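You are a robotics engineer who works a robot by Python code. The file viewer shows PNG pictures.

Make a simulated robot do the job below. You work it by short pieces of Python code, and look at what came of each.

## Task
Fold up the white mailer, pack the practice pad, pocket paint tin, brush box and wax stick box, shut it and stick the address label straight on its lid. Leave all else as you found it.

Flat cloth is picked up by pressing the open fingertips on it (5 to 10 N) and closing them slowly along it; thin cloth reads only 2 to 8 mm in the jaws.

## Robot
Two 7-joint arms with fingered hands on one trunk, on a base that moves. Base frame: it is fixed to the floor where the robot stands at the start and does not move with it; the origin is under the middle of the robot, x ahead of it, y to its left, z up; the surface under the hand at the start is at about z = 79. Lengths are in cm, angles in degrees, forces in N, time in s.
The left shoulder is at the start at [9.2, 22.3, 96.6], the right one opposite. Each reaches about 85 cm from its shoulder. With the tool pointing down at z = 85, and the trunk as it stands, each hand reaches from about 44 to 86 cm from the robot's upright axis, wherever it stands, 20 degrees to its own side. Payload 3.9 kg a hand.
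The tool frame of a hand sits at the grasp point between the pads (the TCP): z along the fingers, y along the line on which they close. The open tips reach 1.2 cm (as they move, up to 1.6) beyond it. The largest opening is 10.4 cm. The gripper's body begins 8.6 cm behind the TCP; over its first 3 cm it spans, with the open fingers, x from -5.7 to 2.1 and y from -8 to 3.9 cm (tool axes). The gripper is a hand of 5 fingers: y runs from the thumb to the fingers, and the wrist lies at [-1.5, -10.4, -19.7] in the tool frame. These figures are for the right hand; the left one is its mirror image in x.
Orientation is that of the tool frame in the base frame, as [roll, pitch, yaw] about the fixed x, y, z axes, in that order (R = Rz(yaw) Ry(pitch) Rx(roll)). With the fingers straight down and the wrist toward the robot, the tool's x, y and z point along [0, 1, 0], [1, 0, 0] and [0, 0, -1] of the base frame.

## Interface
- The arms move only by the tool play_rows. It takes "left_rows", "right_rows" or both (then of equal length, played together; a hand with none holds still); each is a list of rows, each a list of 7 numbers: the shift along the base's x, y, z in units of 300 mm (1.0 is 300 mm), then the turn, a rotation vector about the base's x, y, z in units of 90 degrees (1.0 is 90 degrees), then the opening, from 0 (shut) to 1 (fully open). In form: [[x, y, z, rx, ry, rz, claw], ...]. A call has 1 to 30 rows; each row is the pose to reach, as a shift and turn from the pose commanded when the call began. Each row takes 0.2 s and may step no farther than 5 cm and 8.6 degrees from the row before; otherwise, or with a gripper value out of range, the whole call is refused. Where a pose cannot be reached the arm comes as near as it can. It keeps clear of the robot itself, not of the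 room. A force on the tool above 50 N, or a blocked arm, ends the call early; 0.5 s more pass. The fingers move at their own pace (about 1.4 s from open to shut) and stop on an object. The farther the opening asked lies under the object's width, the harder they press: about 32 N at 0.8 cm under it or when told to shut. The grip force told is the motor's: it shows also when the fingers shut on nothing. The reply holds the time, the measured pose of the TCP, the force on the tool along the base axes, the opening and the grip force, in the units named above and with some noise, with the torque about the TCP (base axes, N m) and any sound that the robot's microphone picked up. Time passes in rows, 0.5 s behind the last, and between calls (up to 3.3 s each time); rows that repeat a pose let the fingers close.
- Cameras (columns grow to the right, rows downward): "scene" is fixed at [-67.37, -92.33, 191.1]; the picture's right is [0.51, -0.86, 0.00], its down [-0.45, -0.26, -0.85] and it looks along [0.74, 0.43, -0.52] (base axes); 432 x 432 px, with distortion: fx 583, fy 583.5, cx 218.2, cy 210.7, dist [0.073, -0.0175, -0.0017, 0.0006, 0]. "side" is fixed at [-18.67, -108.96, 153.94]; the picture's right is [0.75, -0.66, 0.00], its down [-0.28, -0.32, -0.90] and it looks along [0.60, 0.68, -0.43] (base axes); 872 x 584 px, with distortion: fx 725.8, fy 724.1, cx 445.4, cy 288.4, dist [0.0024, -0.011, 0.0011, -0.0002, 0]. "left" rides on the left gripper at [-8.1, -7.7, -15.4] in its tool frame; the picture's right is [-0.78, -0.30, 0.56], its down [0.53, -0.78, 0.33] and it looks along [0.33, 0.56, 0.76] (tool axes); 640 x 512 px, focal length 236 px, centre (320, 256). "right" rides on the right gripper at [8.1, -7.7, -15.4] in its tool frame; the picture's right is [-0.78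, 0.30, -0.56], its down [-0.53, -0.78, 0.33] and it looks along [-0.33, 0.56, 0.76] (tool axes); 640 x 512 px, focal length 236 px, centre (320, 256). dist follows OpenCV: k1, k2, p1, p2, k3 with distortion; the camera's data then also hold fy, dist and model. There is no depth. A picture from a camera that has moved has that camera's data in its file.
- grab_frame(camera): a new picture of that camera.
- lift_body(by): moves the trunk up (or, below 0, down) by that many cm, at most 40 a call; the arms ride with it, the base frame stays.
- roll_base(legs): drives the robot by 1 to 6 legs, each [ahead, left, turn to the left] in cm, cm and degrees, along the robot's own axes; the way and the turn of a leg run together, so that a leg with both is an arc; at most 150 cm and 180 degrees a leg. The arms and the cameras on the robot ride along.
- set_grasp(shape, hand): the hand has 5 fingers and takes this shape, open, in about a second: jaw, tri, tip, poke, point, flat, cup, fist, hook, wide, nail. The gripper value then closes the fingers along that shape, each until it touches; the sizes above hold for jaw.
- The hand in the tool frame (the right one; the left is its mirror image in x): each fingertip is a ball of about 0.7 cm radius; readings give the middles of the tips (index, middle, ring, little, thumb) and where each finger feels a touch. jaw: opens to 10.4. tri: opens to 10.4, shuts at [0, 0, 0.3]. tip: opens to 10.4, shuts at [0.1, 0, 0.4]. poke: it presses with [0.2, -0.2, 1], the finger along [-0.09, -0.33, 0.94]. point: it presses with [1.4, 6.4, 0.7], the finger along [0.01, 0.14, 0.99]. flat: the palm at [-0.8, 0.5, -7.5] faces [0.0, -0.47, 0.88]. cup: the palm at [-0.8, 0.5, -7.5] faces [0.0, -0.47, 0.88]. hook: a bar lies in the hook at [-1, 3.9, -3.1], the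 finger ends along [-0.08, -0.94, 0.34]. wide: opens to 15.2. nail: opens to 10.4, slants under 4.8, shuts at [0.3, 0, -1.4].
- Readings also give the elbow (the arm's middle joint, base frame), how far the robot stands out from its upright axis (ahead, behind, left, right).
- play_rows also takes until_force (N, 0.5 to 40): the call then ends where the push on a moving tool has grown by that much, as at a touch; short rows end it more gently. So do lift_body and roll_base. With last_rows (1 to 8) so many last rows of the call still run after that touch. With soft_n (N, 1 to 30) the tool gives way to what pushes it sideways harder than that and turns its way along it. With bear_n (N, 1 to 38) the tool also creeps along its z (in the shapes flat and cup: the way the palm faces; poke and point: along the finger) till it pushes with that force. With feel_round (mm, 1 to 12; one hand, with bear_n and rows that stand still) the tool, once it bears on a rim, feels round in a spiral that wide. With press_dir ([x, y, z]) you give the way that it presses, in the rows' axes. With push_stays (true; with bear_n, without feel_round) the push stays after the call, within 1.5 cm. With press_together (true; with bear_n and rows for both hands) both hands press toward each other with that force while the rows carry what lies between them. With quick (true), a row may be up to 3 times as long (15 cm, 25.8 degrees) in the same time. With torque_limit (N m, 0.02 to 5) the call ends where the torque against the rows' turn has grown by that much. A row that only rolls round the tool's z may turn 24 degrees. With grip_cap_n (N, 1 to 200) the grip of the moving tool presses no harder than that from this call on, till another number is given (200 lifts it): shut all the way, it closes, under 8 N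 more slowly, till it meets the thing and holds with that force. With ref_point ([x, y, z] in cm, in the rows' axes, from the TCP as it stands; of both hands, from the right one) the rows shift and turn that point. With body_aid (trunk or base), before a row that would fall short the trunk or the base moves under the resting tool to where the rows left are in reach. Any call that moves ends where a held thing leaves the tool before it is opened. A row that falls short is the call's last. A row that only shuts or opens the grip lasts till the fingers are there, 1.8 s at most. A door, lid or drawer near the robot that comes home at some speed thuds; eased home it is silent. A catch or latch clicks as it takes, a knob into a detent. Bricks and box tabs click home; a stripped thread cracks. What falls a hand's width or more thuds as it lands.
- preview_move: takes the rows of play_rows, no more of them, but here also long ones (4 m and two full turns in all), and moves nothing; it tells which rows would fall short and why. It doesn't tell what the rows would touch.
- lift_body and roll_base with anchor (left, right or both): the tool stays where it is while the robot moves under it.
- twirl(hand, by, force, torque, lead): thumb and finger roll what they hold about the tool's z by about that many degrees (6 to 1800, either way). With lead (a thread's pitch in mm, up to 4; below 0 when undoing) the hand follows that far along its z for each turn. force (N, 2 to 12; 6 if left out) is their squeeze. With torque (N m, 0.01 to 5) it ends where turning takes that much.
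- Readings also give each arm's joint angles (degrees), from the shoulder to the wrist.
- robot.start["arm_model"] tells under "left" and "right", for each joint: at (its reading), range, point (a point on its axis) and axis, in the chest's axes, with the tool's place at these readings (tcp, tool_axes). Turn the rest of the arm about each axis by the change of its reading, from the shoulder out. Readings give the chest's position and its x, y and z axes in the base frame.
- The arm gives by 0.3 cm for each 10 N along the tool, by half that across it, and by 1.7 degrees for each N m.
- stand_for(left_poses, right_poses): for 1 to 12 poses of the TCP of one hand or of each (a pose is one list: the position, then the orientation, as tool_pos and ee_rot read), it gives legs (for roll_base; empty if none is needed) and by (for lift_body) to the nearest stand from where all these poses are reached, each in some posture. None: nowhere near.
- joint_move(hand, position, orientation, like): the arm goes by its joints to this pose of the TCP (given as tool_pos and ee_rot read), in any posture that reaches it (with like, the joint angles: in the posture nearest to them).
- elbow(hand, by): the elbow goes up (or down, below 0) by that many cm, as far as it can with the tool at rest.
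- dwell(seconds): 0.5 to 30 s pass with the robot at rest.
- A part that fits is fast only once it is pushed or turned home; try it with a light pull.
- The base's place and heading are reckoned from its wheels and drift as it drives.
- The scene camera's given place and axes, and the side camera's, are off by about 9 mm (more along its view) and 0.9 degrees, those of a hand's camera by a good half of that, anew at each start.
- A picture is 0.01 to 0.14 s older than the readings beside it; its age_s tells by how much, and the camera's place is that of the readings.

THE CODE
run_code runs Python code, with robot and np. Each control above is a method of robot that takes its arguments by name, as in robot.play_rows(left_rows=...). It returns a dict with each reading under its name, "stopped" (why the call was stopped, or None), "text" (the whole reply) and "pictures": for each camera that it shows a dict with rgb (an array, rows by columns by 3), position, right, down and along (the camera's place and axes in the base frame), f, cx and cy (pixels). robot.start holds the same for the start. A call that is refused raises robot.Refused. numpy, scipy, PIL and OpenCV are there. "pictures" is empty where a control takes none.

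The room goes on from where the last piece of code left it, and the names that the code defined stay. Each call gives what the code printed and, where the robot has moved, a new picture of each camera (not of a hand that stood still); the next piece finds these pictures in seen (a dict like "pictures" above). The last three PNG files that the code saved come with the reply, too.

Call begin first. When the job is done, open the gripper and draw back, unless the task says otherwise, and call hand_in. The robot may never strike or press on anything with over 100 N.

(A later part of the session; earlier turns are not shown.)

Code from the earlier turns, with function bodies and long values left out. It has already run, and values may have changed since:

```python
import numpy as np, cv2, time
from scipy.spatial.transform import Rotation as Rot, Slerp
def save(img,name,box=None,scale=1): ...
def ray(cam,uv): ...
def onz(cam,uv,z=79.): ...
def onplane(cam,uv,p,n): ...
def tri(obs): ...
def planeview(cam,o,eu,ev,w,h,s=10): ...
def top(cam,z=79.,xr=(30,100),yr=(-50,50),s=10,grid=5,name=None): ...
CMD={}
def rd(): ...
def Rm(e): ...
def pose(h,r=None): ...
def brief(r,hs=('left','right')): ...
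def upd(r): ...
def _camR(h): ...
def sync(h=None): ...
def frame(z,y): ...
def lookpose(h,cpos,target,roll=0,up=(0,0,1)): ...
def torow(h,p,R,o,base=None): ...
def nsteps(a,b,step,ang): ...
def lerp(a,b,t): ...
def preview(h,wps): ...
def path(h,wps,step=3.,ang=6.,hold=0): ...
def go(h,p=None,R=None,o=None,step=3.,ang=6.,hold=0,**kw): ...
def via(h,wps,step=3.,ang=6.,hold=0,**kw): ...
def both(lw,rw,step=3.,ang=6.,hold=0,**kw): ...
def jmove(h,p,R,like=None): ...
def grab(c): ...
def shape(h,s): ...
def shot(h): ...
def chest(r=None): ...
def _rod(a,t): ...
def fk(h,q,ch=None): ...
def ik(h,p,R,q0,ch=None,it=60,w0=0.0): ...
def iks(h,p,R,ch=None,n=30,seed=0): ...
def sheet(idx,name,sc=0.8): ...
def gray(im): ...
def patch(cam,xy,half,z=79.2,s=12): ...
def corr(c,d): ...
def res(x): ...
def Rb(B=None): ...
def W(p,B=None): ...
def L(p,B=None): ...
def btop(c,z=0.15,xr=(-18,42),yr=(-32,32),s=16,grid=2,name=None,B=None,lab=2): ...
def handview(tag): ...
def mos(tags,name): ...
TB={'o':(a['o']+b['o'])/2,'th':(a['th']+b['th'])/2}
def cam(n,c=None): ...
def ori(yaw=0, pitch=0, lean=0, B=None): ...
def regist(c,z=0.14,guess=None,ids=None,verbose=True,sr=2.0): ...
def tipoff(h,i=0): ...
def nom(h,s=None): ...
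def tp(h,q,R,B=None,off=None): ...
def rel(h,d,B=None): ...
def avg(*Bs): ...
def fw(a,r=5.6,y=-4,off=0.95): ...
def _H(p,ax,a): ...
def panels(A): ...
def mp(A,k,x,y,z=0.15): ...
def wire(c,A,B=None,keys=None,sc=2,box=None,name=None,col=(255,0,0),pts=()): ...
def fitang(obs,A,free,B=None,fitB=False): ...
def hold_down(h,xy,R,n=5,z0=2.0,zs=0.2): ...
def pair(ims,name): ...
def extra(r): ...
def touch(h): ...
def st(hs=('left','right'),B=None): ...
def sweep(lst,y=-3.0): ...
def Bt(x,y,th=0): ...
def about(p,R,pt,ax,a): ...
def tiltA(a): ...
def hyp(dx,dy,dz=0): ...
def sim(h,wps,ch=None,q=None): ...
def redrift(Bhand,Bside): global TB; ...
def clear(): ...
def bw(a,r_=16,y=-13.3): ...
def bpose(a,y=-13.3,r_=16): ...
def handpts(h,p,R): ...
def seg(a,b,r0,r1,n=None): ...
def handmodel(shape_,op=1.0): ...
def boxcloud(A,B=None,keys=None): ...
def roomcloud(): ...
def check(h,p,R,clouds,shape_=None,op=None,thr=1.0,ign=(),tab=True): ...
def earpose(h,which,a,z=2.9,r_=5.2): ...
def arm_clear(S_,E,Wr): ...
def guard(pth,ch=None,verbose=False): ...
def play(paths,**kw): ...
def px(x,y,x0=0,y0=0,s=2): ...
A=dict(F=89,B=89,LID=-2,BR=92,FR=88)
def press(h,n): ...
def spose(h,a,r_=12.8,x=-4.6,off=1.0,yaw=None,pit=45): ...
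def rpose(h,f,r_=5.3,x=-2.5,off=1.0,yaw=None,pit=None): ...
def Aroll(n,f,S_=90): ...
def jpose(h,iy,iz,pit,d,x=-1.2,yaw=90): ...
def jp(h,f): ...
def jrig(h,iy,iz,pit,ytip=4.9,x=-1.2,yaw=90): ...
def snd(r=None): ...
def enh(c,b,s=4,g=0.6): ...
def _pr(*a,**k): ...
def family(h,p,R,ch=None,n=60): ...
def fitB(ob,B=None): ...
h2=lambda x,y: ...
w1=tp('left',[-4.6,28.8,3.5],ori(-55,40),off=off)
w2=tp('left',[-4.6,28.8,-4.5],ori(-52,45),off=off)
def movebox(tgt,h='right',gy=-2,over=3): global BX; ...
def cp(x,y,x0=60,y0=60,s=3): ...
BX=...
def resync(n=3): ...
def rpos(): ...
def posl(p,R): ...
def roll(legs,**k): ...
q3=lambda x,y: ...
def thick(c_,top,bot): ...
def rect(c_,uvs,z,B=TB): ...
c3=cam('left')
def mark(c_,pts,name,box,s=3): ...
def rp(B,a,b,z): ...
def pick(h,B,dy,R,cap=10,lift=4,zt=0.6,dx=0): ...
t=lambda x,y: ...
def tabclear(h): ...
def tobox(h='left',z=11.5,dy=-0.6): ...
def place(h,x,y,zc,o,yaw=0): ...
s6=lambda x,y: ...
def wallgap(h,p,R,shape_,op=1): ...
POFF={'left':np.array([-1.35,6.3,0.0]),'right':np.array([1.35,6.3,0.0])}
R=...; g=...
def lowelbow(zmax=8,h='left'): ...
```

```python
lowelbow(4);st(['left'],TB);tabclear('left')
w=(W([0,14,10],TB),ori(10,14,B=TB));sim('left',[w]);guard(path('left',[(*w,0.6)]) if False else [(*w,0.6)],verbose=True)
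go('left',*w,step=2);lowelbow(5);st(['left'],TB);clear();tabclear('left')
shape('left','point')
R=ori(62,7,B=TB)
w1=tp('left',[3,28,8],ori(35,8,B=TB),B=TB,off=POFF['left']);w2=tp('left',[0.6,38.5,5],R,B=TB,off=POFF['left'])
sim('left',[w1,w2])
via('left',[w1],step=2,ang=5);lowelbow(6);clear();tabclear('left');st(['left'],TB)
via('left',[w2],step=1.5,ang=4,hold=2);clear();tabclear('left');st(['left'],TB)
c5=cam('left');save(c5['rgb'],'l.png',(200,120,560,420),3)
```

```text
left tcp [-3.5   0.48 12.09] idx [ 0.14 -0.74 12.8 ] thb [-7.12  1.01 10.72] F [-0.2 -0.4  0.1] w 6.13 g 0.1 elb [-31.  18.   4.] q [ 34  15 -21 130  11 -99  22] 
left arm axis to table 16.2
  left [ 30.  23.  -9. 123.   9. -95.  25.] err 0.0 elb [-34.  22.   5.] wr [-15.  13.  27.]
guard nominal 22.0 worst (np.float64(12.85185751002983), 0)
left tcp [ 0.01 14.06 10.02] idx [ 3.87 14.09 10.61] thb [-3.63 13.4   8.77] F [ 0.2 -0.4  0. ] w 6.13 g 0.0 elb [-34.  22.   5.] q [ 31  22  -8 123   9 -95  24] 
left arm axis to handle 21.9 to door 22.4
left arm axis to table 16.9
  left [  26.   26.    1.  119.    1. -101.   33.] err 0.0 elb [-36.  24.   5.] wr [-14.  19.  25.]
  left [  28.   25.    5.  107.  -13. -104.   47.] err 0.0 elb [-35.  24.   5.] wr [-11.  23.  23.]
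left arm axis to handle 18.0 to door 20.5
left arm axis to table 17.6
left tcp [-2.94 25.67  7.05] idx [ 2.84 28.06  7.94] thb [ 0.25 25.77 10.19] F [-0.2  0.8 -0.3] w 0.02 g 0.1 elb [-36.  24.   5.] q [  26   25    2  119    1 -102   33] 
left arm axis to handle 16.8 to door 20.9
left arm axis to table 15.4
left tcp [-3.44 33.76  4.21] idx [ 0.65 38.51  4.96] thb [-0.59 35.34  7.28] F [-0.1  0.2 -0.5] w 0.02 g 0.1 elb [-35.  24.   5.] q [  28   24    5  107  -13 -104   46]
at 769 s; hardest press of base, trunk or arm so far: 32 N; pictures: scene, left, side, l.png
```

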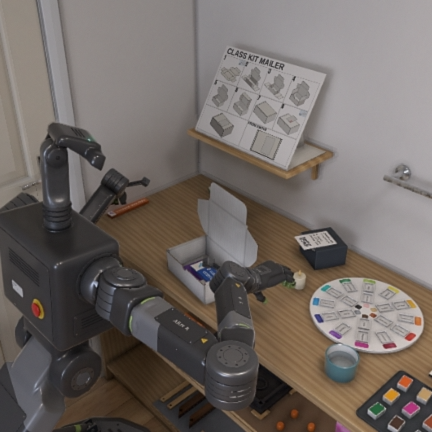

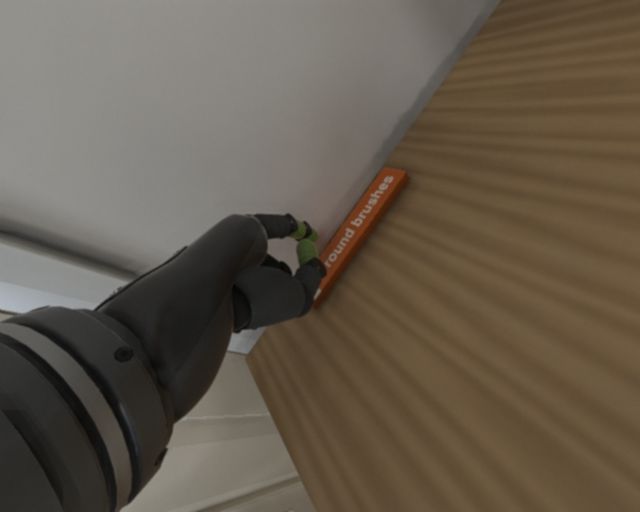

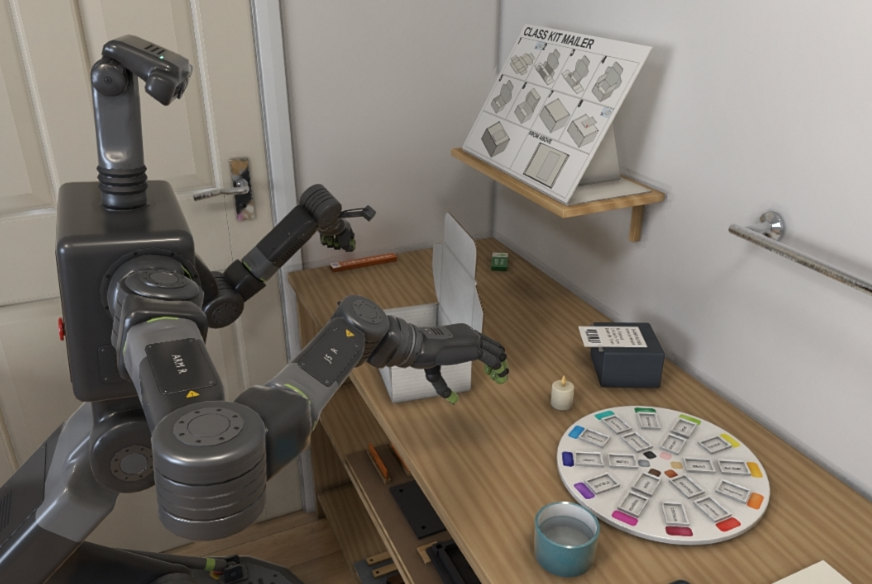

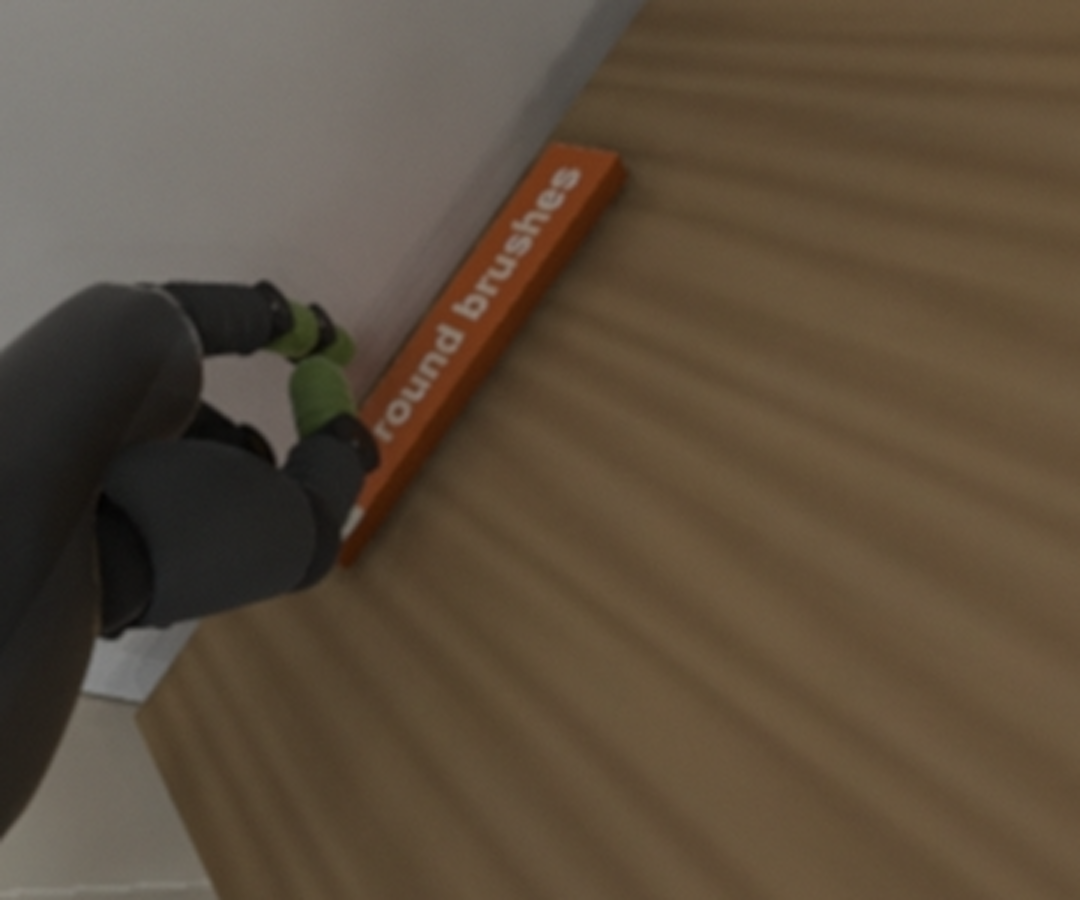

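```python
print(thick(c5,q3(619,153),q3(628,173)))
for z in (1.1,1.4):print([L(onz(c5,q3(*u),79+z),TB)[:2] for u in [(553,143),(619,153),(375,392)]])
print([L(onz(c5,q3(*u),79),TB)[:2] for u in [(628,173),(347,569),(648,0),(135,715)]])
t_=tri([(c5,q3(553,143)),(c3,t(92,860))]);print(L(t_[0] if isinstance(t_,tuple) else t_,TB))
via('left',[tp('left',[0.6,40.1,2.6],R,B=TB,off=POFF['left'])],step=0.3,until_force=2)
st(['left'],TB)
via('left',[tp('left',[0.6,40.1,0.95],R,B=TB,off=POFF['left'])],step=0.15,until_force=1.5)
st(['left'],TB)
```

```text
(np.float64(1.0), np.float64(0.03))
[array([11.91, 39.75]), array([11.95, 36.85]), array([ 0.64, 39.69])]
[array([11.7 , 39.44]), array([11.74, 36.59]), array([ 0.63, 39.37])]
[array([11.99, 36.94]), array([-4.95, 36.79]), array([19.6 , 41.28]), array([-14.96,  41.15])]
[11.72 39.45  1.28]
left tcp [-3.42 35.41  1.84] idx [ 0.68 40.16  2.6 ] thb [-0.57 36.98  4.92] F [-0.6  1.1  0.6] w 0.02 g 0.1 elb [-36.  24.   4.] q [ 25  25   7 105 -12 -99  46] 
left tcp [-3.5  35.38  0.11] idx [ 0.74 40.22  0.86] thb [-0.65 36.95  3.19] F [-0.8 -0.1  0.6] w 0.02 g 0.1 elb [-37.  24.   4.] q [ 23  24   7 104 -13 -96  47]
at 775 s; hardest press of base, trunk or arm so far: 32 N; pictures: scene, left, side
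```

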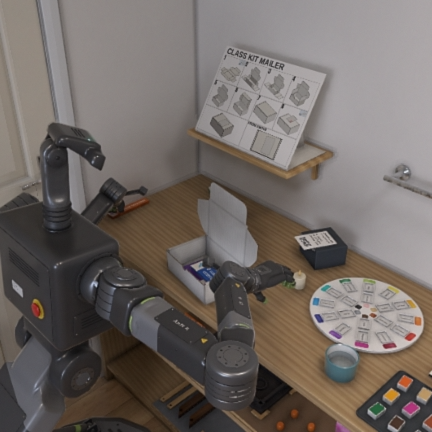

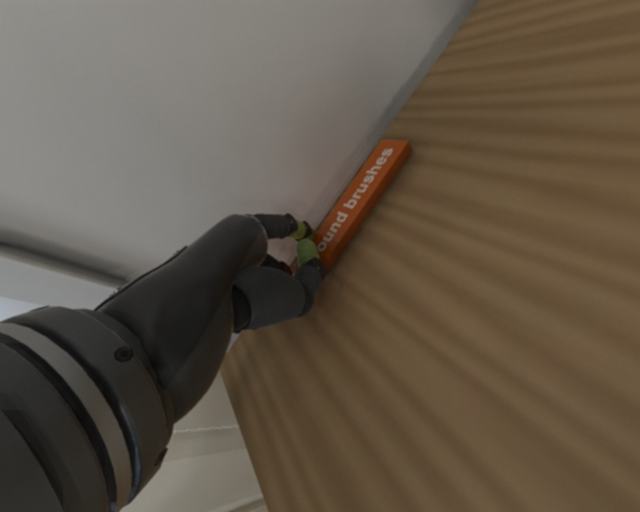

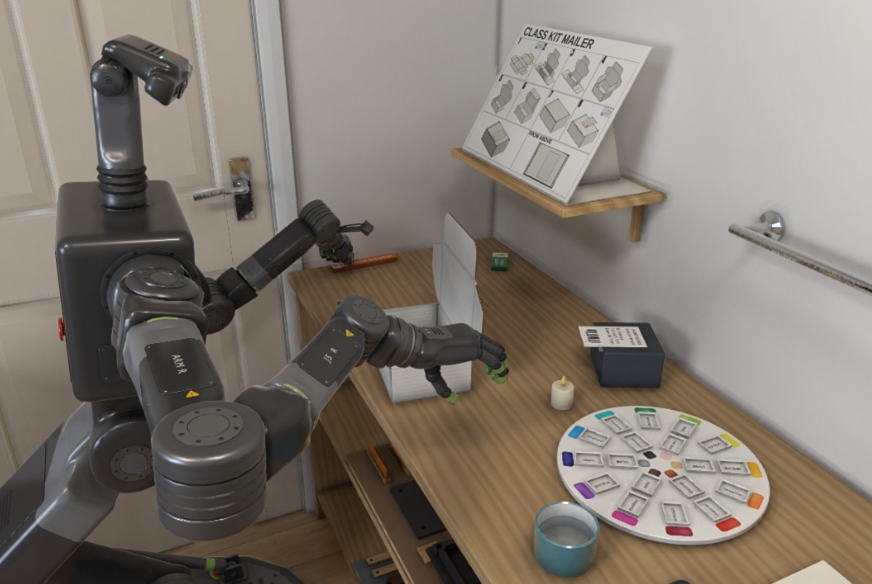

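```python
def arcpt(a):
    v=np.array([-10.8,2.2]);t_=np.radians(a);Rm2=np.array([[np.cos(t_),-np.sin(t_)],[np.sin(t_),np.cos(t_)]])
    return np.array([11.5,38.0-a/30])+Rm2@v
wps=[tp('left',[*arcpt(a),0.9],ori(62-a*0.5,7,B=TB),B=TB,off=POFF['left']) for a in range(5,36,5)]
via('left',wps,step=0.4,ang=2,hold=1)
st(['left'],TB);tabclear('left')
```

```text
left tcp [-3.84 29.18  0.15] idx [ 1.54 32.47  0.88] thb [-0.67 29.83  3.25] F [-0.6  0.6  0. ] w 0.02 g 0.1 elb [-40.  23.   3.] q [ 18  24   4 113  -5 -93  40] 
left arm axis to table 15.1
at 779 s; hardest press of base, trunk or arm so far: 32 N; pictures: scene, left, side
```

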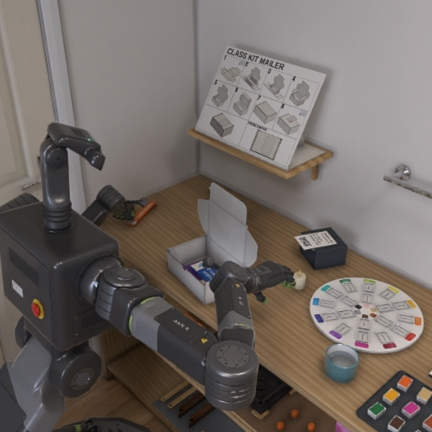

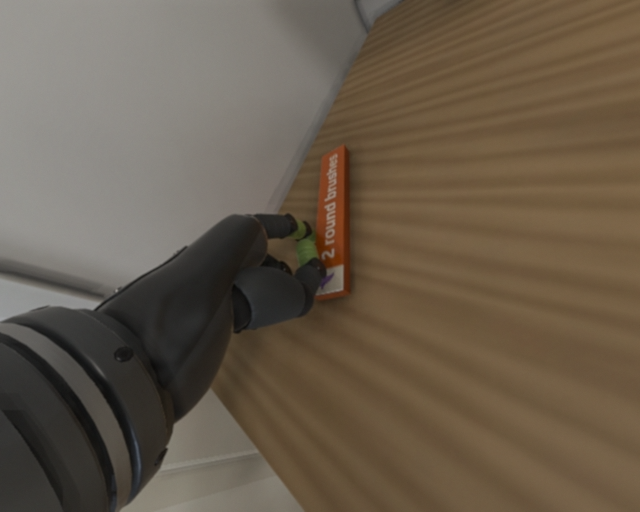

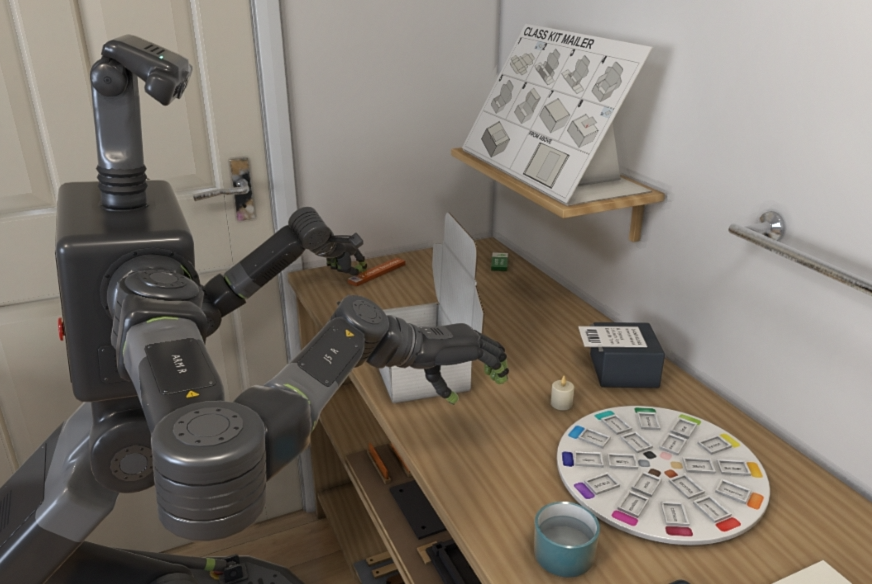

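```python
P0=np.array([12.3,35.0]);v0=np.array([1.54,32.47])-P0
def arc2(a):
    t_=np.radians(a);return P0+np.array([[np.cos(t_),-np.sin(t_)],[np.sin(t_),np.cos(t_)]])@v0+[0,-a/40]
wps=[tp('left',[*arc2(a),0.9],ori(44.5-a*0.5,7,B=TB),B=TB,off=POFF['left']) for a in range(5,61,5)]
via('left',wps,step=0.5,ang=2,hold=1)
st(['left'],TB);tabclear('left')
p,R=CMD['left']
go('left',p+Rb(TB).apply([-0.6,0,0.2]),R,step=0.4)
go('left',p+Rb(TB).apply([1,0,7]),ori(5,5,B=TB),step=1.2)
shape('left','jaw');st(['left'],TB);clear()
c6=cam('left');save(c6['rgb'],'l.png',(200,120,560,420),3)
```

```text
left tcp [ 2.94 22.76  0.13] idx [ 9.25 22.94  0.84] thb [ 6.02 21.76  3.22] F [-0.2 -1.  -0.6] w 0.02 g 0.1 elb [-37.  25.   4.] q [ 25  27  -2 104  14 -80  21] 
left arm axis to table 13.7
left tcp [ 3.9  22.76  6.88] idx [ 9.87 22.72  7.03] thb [-1.69 22.17  6.29] F [0.5 0.1 0.1] w 9.65 g 0.1 elb [-32.  27.   8.] q [ 35  31  -2 103  26 -89  12] 
left arm axis to handle 15.0 to door 17.9
at 788 s; hardest press of base, trunk or arm so far: 32 N; pictures: scene, left, side, l.png
```

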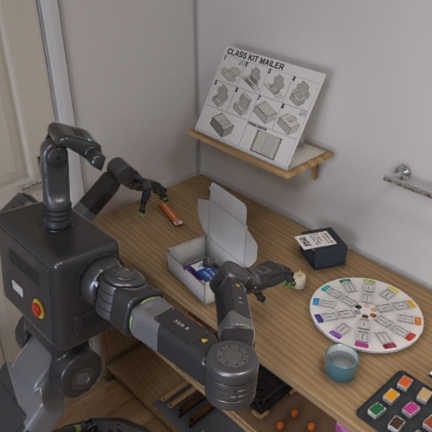

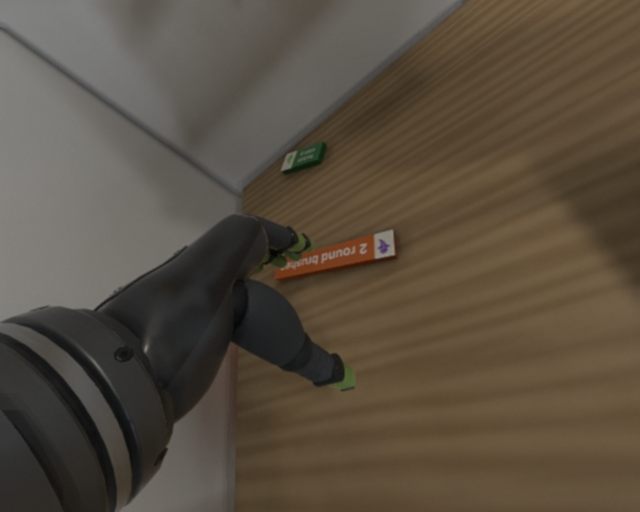

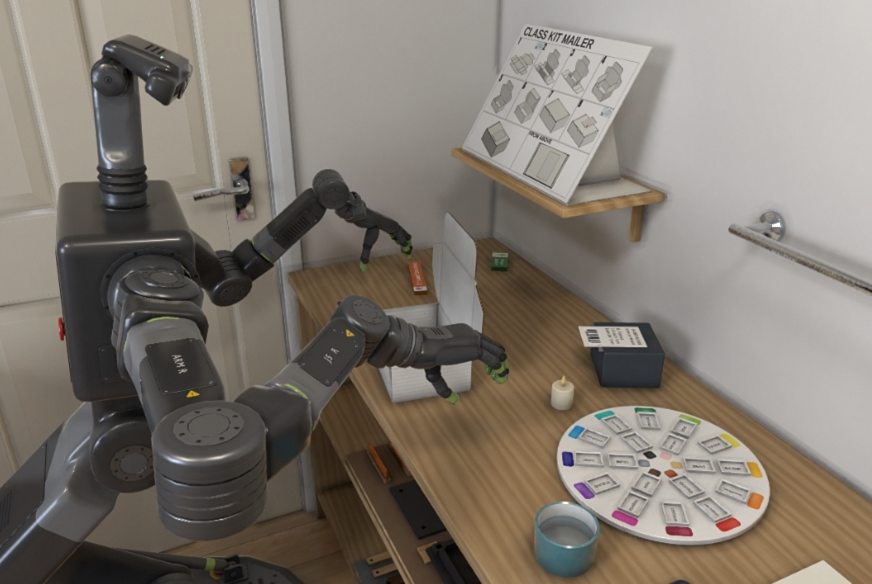

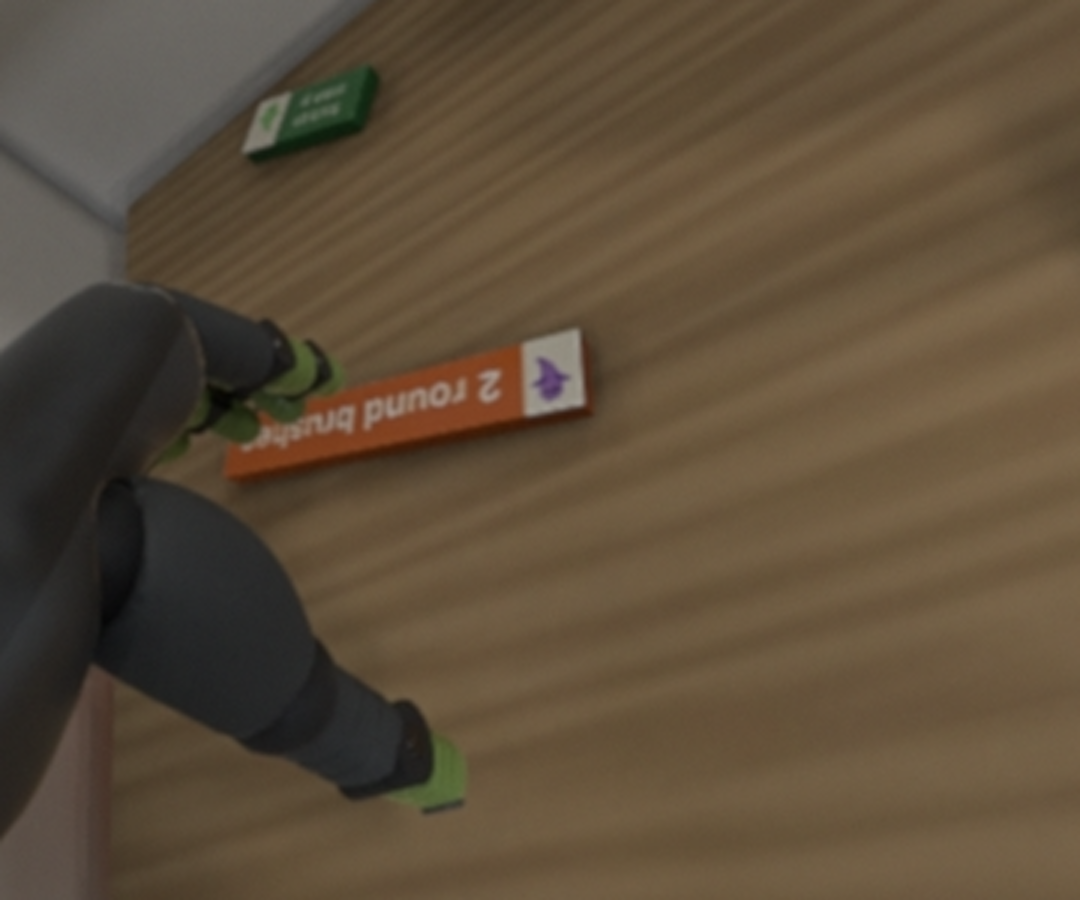

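```python
a,b,c_=[L(onz(c6,q3(*u),80.2),TB) for u in [(224,475),(585,406),(579,329)]]
ctr=(a+c_)/2;e=a-b;hd=np.degrees(np.arctan2(e[1],e[0]))-90
print(a,b,c_,ctr,np.linalg.norm(e),np.linalg.norm(c_-b),hd)
BR_=Bt(ctr[0],ctr[1],hd)
R=ori(0,0,B=BR_)
lowelbow(5)
w=(W([0,-0.6,4.5],BR_),R);sim('left',[w,(W([0,-0.6,1.1],BR_),R)]);guard([(*w,0.5)],verbose=True)
go('left',*w,o=0.55,step=1.5,ang=4,hold=2);clear();tabclear('left');st(['left'],BR_)
c7=cam('left');mark(c7,[rp(BR_,2.8,17,1.2)],'l.png',(200,150,500,450))
```

```text
[13.09 32.55  1.2 ] [ 7.83 16.53  1.2 ] [10.73 15.63  1.2 ] [11.91 24.09  1.2 ] 16.859247773684174 3.0324709743196214 -18.170020577689968
  left [ 52.  23.   1.  69.  34. -84. -25.] err 0.0 elb [-25.  23.  12.] wr [ 2. 28. 24.]
  left [ 50.  23.   1.  67.  34. -79. -27.] err 0.0 elb [-26.  22.  11.] wr [ 2. 28. 21.]
guard nominal 13.8 worst (np.float64(11.499314841170605), 0)
left arm axis to handle 16.8 to door 16.0
left arm axis to table 15.0
left tcp [ 0.11 -0.4   4.33] idx [ 3.77 -1.07  3.9 ] thb [-3.38 -0.38  4.06] F [ 0.4  0.1 -0.1] w 5.72 g 0.0 elb [-25.  23.  12.] q [ 52  23   1  69  33 -84 -25]
at 791 s; hardest press of base, trunk or arm so far: 32 N; pictures: scene, left, side, l.png
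```

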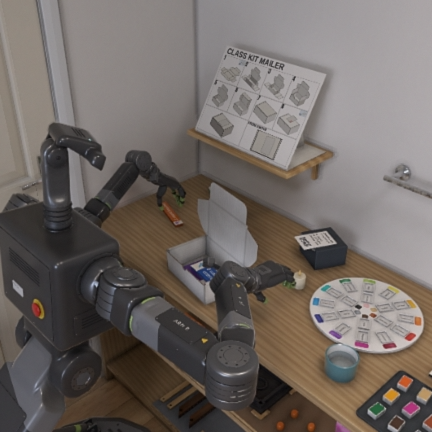

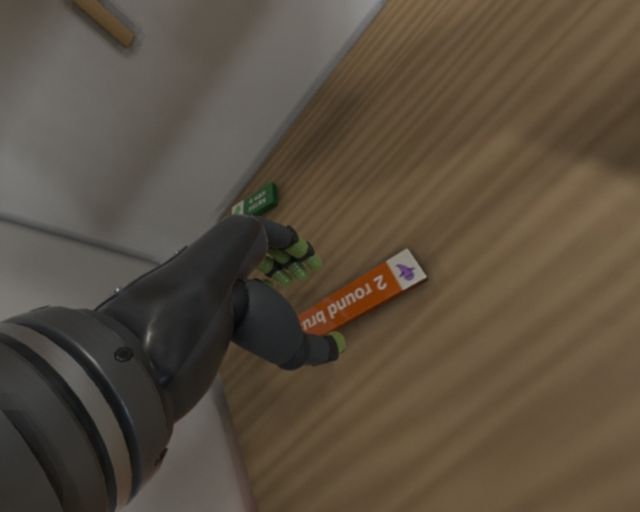

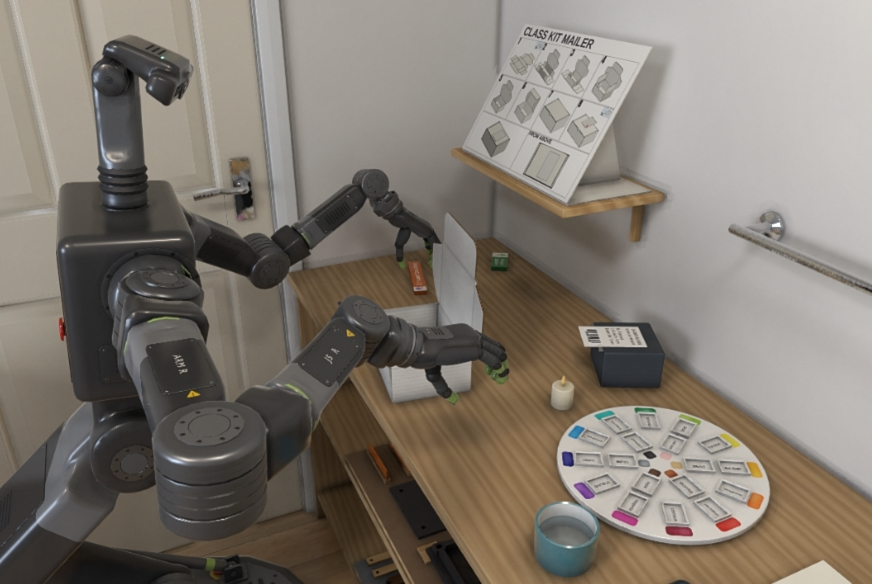

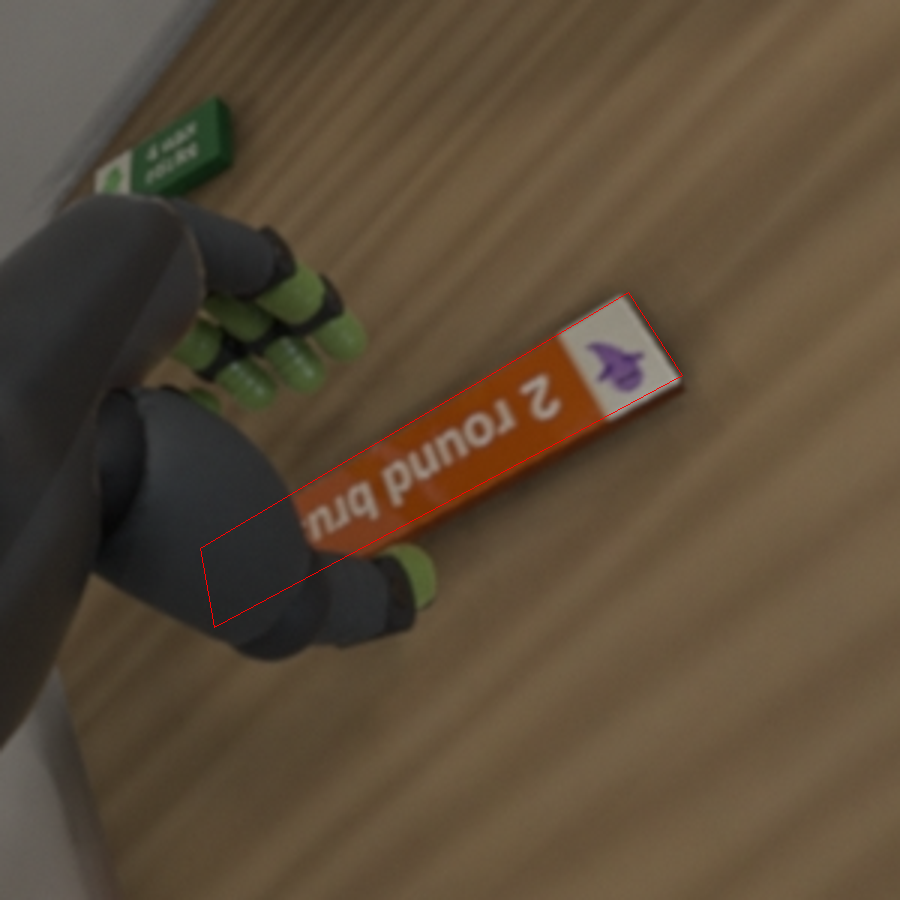

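```python
pick('left',BR_,-0.6,R,cap=9)
def tobox(h='left',z=11.5,dy=-0.6):
    for w in [(W([5,19,z],TB),ori(-6,12,B=TB)),(W([-2,22,z],BX),ori(0,14)),(W([-1.5,10,z],BX),ori(0,12)),(W([-0.5,dy,z],BX),ori(0,8))]:
        go(h,*w,step=2);clear();tabclear(h)
go('left',W([-1,-0.6,9],BR_),ori(5,6,B=BR_),step=1.5);lowelbow(9)
tobox()
st(['left'],BX)
c=cam('left');wire(c,A,BX,name='w.png',sc=2,keys=['F','B','IL','IR','TL','TR','LID'])
# brush box's right end in the hand
p,R=pose('left');zt=p[2]+0.15
```

```text
left tcp [-0.07 -0.47  1.27] idx [ 3.56 -1.1   0.83] thb [-3.63 -0.51  0.98] F [-0.7 -0.2  0.9] w 5.7 g 0.0 elb [-26.  22.  11.] q [ 50  22   2  68  33 -80 -27] touch: [-, [0.71, 3.58, 1.21], -, -, -]
STOPPED: stopped in row 7 (left hand): the force on the tool changed by as much as was asked; the commanded pose now li
left tcp [-0.1  -0.45  1.29] idx [ 1.71 -1.01  0.87] thb [-2.41 -0.54  0.99] F [ 0.1 -0.1  1. ] w 2.53 g 9.2 elb [-26.  22.  11.] q [ 50  22   1  68  33 -80 -27] touch: [[-0.72, 1.34, 0.54], [1.08, 1.26, 0.33], [2.72, 1.06, 0.1], -, [0.02, -1.7, 0.33]]
left tcp [ 0.   -0.47  5.32] idx [ 1.81 -1.02  4.9 ] thb [-2.33 -0.45  5.06] F [-0.   0.1  0. ] w 2.47 g 9.1 elb [-25.  23.  13.] q [ 53  23   1  70  33 -85 -25] touch: [[-0.63, 1.25, 0.41], [1.1, 1.21, 0.29], [2.82, 1.11, 0.13], -, [0.03, -1.67, 0.26]]
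  >> left hand out of reach, approached as far as the arm can: row 1
left arm axis to handle 17.7 to door 22.5
left arm axis to table 15.2
left arm axis to handle 23.8 to door 26.7
left arm axis to table 16.9
left arm axis to handle 26.0 to door 28.5
left arm axis to table 15.0
left arm axis to handle 25.8 to door 30.1
left arm axis to table 13.7
left tcp [-0.37 -0.63 11.3 ] idx [ 1.41 -1.1  11.13] thb [-2.65 -0.78 10.66] F [ 0.7  0.3 -0.4] w 2.55 g 8.7 elb [-22.  15.  12.] q [  56   11  -53  117   15 -106   52] touch: [[-0.62, 1.33, 0.47], [0.95, 1.2, 0.3], [2.68, 1.08, 0.06], -, [-0.06, -1.82, 0.32]]
at 808 s; hardest press of base, trunk or arm so far: 32 N; pictures: scene, left, side, w.png
```

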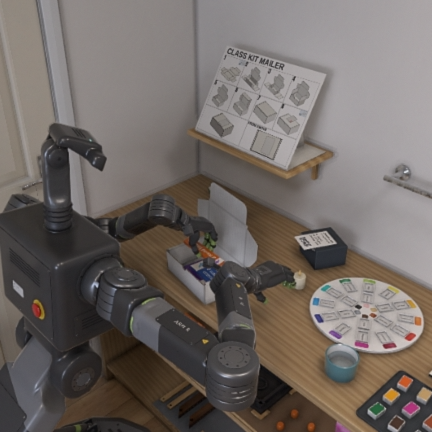

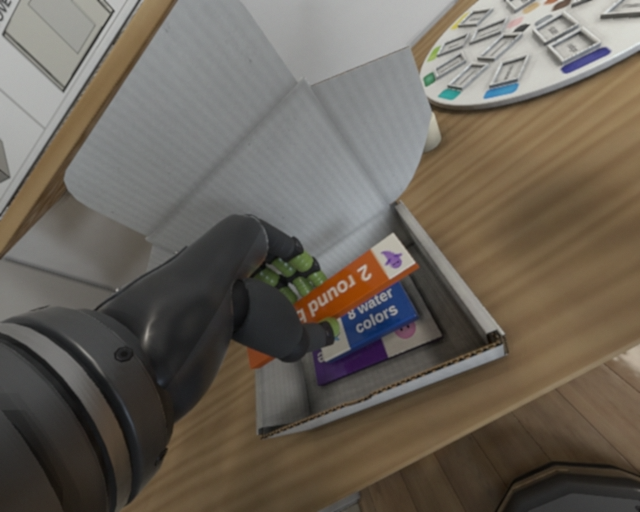

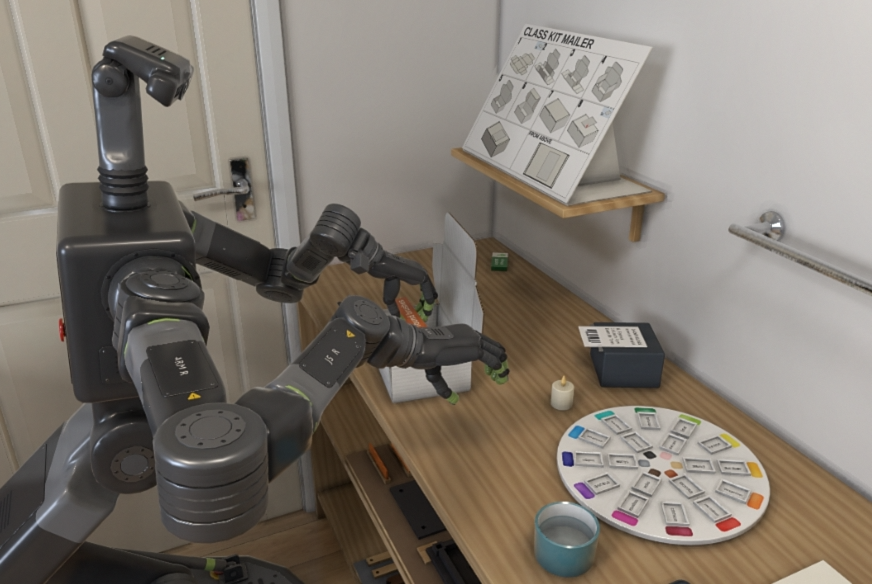

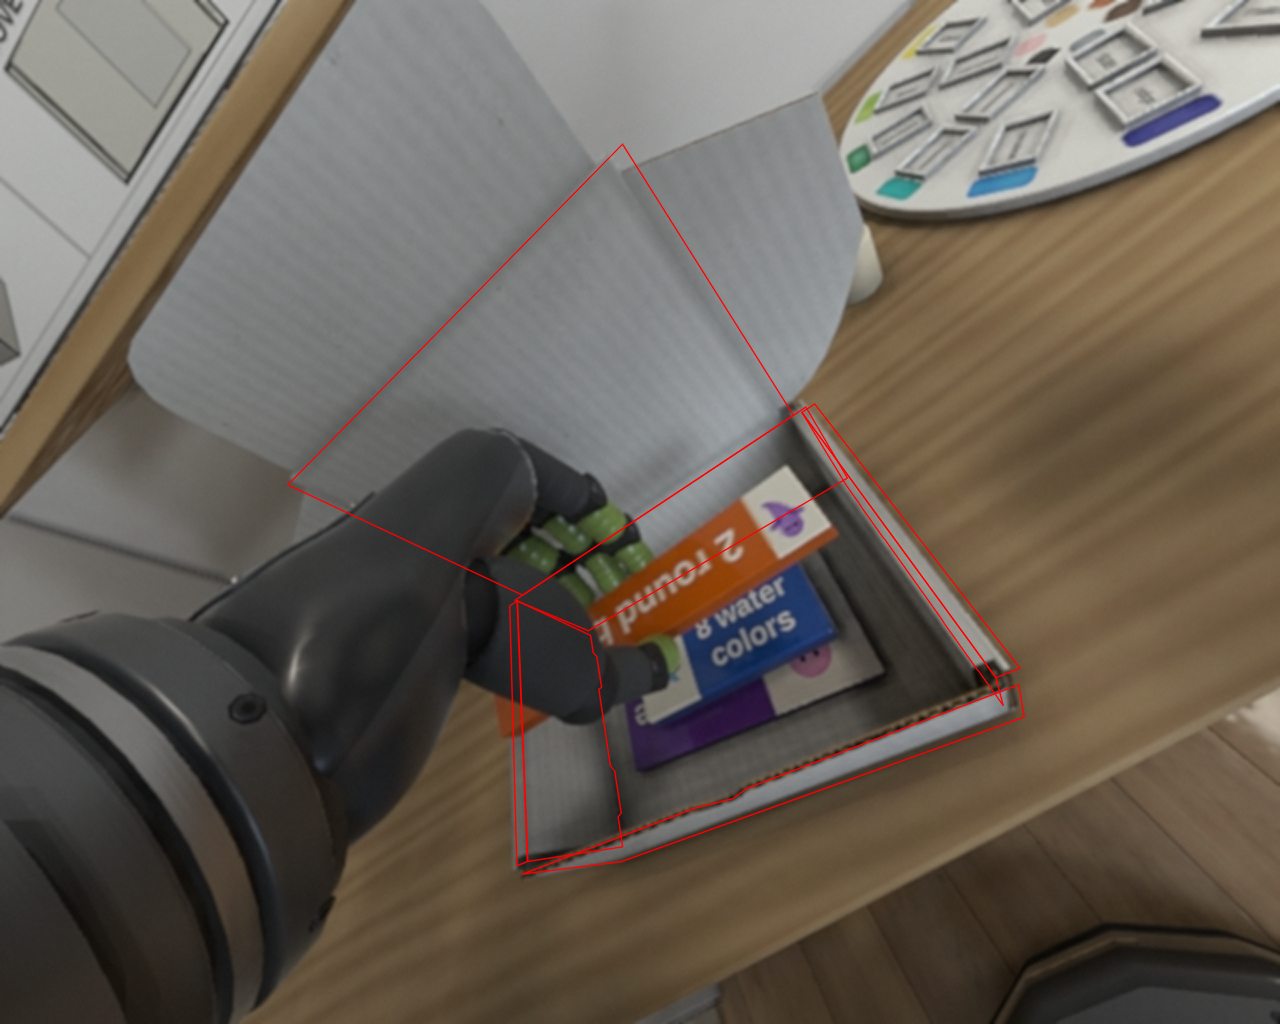

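```python
BXl=fitB([(c,h2(514,862),(-7.35,11.0,7.45)),(c,h2(1008,668),(-7.35,-11.0,7.45)),(c,h2(804,402),(7.2,-11.0,7.45)),(c,h2(1015,706),(-7.35,-11,0.1))])
p,R=pose('left')
def intool(c_,uv,zt,p,R):
    o=np.asarray(c_['position']);d=np.asarray(ray(c_,uv));d=d[-1] if d.ndim>1 else d
    o_=R.inv().apply(o-p);d_=R.inv().apply(d);return o_+d_*(zt-o_[2])/d_[2]
pts=np.array([intool(c,h2(*u),0.1,p,R) for u in [(787,466),(838,531),(500,736)]]);print(pts)
ctr=(pts[0]+pts[2])/2;e=pts[2]-pts[1];print(ctr,np.linalg.norm(e),np.degrees(np.arctan2(e[1],e[0])))
print('tin',[L(onz(c,h2(*u),81.6),BXl)[:2] for u in [(646,722),(835,627)]])
```

```text
shift [ 0.52  0.33 -0.23] res [-2.4  0.1 -0.3 -0.3 -0.4 -2.7  1.5  0.6]
table [ -3.46 -12.46   0.  ] -9.1
[[-7.83  1.51  0.1 ]
 [-8.09 -1.7   0.1 ]
 [ 8.63 -2.36  0.1 ]]
[ 0.4  -0.43  0.1 ] 16.733335519011867 -2.257324750104283
tin [array([-2.4 ,  5.22]), array([-2.14, -6.36])]
at 808 s; hardest press of base, trunk or arm so far: 32 N; pictures: none, as the robot has not moved
```

```python
BX=BXl
go('left',W([0.6,-0.4,10],BX),ori(-2.3,5),step=1)
place('left',0.95,-0.4,3.85,0.4,yaw=-2.3)
c=cam('left');save(c['rgb'],'l.png',(200,150,560,480),3)
```

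```text
left arm axis to table 13.7
left tcp [ 1.16 -0.41  3.95] idx [ 2.8  -1.19  3.58] thb [-1.13 -0.3   3.66] F [ 0.7 -0.2  0.6] w 2.56 g 8.5 elb [-23.  16.  11.] q [ 54  14 -56 106  22 -95  50] touch: [[-0.66, 1.32, 0.4], [0.96, 1.14, 0.2], [2.71, 1.09, 0.0], -, [0.06, -1.76, 0.31]]
STOPPED: stopped in row 8 (left hand): the force on the tool changed by as much as was asked; the commanded pose now li
left tcp [ 0.96 -0.55  4.07] idx [ 3.8  -1.29  3.73] thb [-1.94 -0.45  3.74] F [ 0.  -0.1 -0.2] w 4.19 g 0.1 elb [-23.  16.  11.] q [ 54  14 -56 106  22 -95  50] 
left tcp [-0.59 -0.29 11.95] idx [ 2.26 -1.04 12.11] thb [-3.39 -0.21 11.13] F [ 0.6  0.2 -1. ] w 4.21 g 0.0 elb [-22.  17.  13.] q [  58   14  -54  118   19 -102   52]
at 818 s; hardest press of base, trunk or arm so far: 32 N; pictures: scene, left, side, l.png
```

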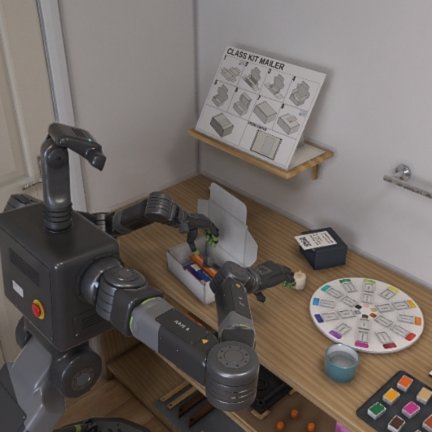

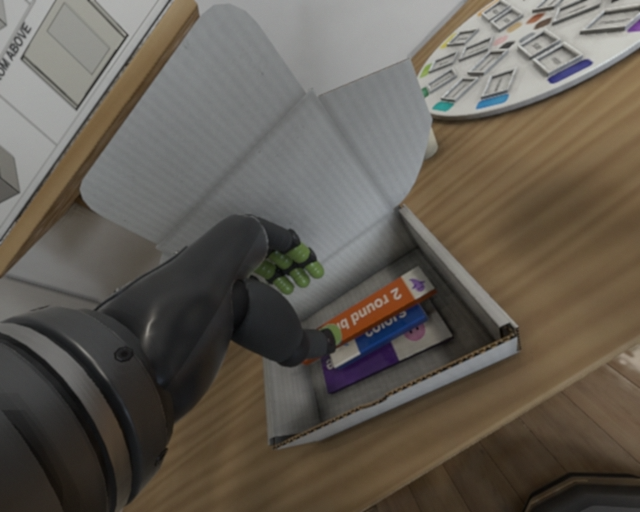

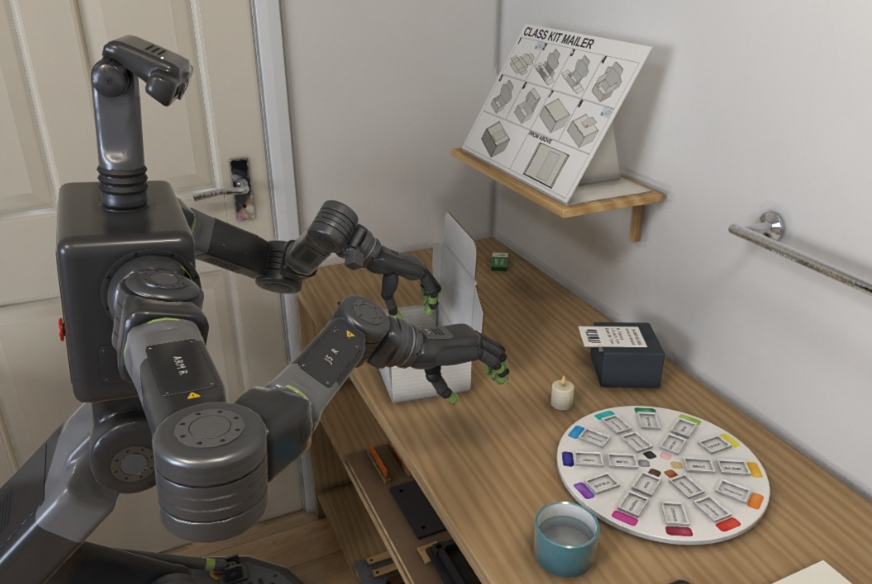

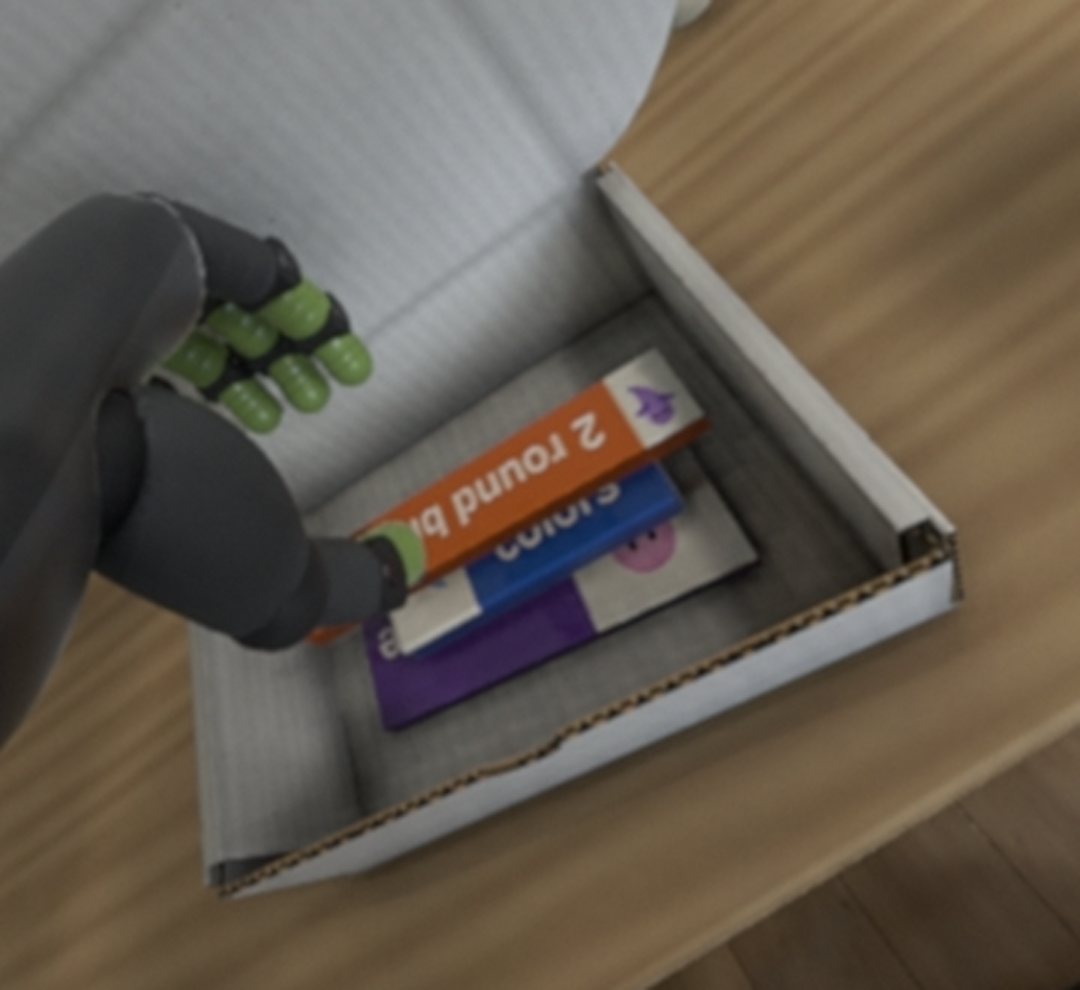

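```python
def chest_at(dx,dy,down):
    c0,C0=chest();t_=down/12
    fw=Rb(TB).apply([1,0,0]);lf=Rb(TB).apply([0,1,0])
    Rr=Rot.from_rotvec(lf*11.0*t_,degrees=True).as_matrix()
    return c0+fw*(dx+5.8*t_)+lf*dy+np.array([0,0,-13.1*t_]),Rr,C0
c0,C0=chest();print(np.round(C0,2),rd()['chest axes'])
def chs(dx,dy,down):
    c_,Rr,C0=chest_at(dx,dy,down)
    cols=np.allclose(np.asarray(C0).T,np.array(rd()['chest axes']),atol=0.01)
    return (c_,Rr@C0) if cols else (c_,(Rr@np.asarray(C0).T).T)
def armtab(P):
    P=L(P,TB);pts=np.vstack([np.linspace(P[1],P[3],12),np.linspace(P[3],P[5],12)])
    return np.hypot(np.maximum(-15.5-pts[:,0],0),np.maximum(pts[:,2],0)).min().round(1),round(arm_clear(P[1],P[3],P[5]),1)
q=[50,20,0,70,20,-80,0]
for tip,dx,dn in [((24,20,10),0,0),((27,20,10),3,0),((27,20,8),3,6),((32,21,8),3,6),((32,21,6),3,12),((37.2,22.6,5),3,12),((37.2,22.6,0.9),3,12),((31,22,0.9),3,12),((31,22,0.9),3,6),((25,22,0.9),3,6),((25,22,0.9),3,0),((20,22,0.9),3,0)]:
    p,R=tp('left',tip,ori(8,10,B=TB),B=TB,off=POFF['left'])
    q,e,P=ik('left',p,R,q,chs(dx,0,dn));print(tip,dx,dn,q.round(0),round(e,2),L(P[3],TB).round(0),armtab(P))
```

```text
[[ 0.95  0.29  0.1 ]
 [-0.29  0.96 -0.03]
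 [-0.1   0.    0.99]] [[0.9516, -0.2899, -0.1021], [0.2916, 0.9565, 0.0016], [0.0972, -0.0313, 0.9948]]
(24, 20, 10) 0 0 [ 55.  16.  -4.  72.  11. -74.   6.] 0.0 [-23.  19.  13.] (np.float64(14.7), np.float64(21.4))
(27, 20, 10) 3 0 [ 55.  16.  -4.  72.  11. -74.   6.] 0.0 [-20.  19.  13.] (np.float64(13.4), np.float64(21.9))
(27, 20, 8) 3 6 [ 61.  18.  -3.  81.  12. -84.   7.] 0.0 [-17.  20.   6.] (np.float64(6.4), np.float64(21.9))
(32, 21, 8) 3 6 [ 70.  16.  -5.  64.  12. -76.   4.] 0.03 [-15.  19.  10.] (np.float64(9.9), np.float64(21.0))
(32, 21, 6) 3 12 [ 76.  18.  -4.  73.  12. -85.   5.] 0.0 [-12.  20.   4.] (np.float64(3.6), np.float64(20.9))
(37.2, 22.6, 5) 3 12 [ 85.  16.  -5.  52.  12. -73.   1.] 0.01 [-10.  19.   8.] (np.float64(7.9), np.float64(19.3))
(37.2, 22.6, 0.9) 3 12 [ 81.  16.  -5.  53.  12. -70.   1.] 0.01 [-11.  19.   6.] (np.float64(5.6), np.float64(19.3))
(31, 22, 0.9) 3 12 [ 69.  19.  -3.  76.  13. -81.   5.] 0.0 [-14.  20.   0.] (np.float64(0.2), np.float64(19.9))
(31, 22, 0.9) 3 6 [ 62.  17.  -4.  65.  12. -69.   4.] 0.0 [-17.  19.   6.] (np.float64(6.3), np.float64(19.9))
(25, 22, 0.9) 3 6 [ 51.  20.  -1.  84.  14. -77.   6.] 0.03 [-21.  21.   2.] (np.float64(4.9), np.float64(20.0))
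(25, 22, 0.9) 3 0 [ 45.  17.  -2.  71.  12. -64.   5.] 0.0 [-24.  20.   9.] (np.float64(10.6), np.float64(19.9))
(20, 22, 0.9) 3 0 [ 36.  19.  -0.  86.  13. -70.   6.] 0.0 [-28.  21.   6.] (np.float64(10.2), np.float64(19.9))
at 818 s; hardest press of base, trunk or arm so far: 32 N; pictures: none, as the robot has not moved
```

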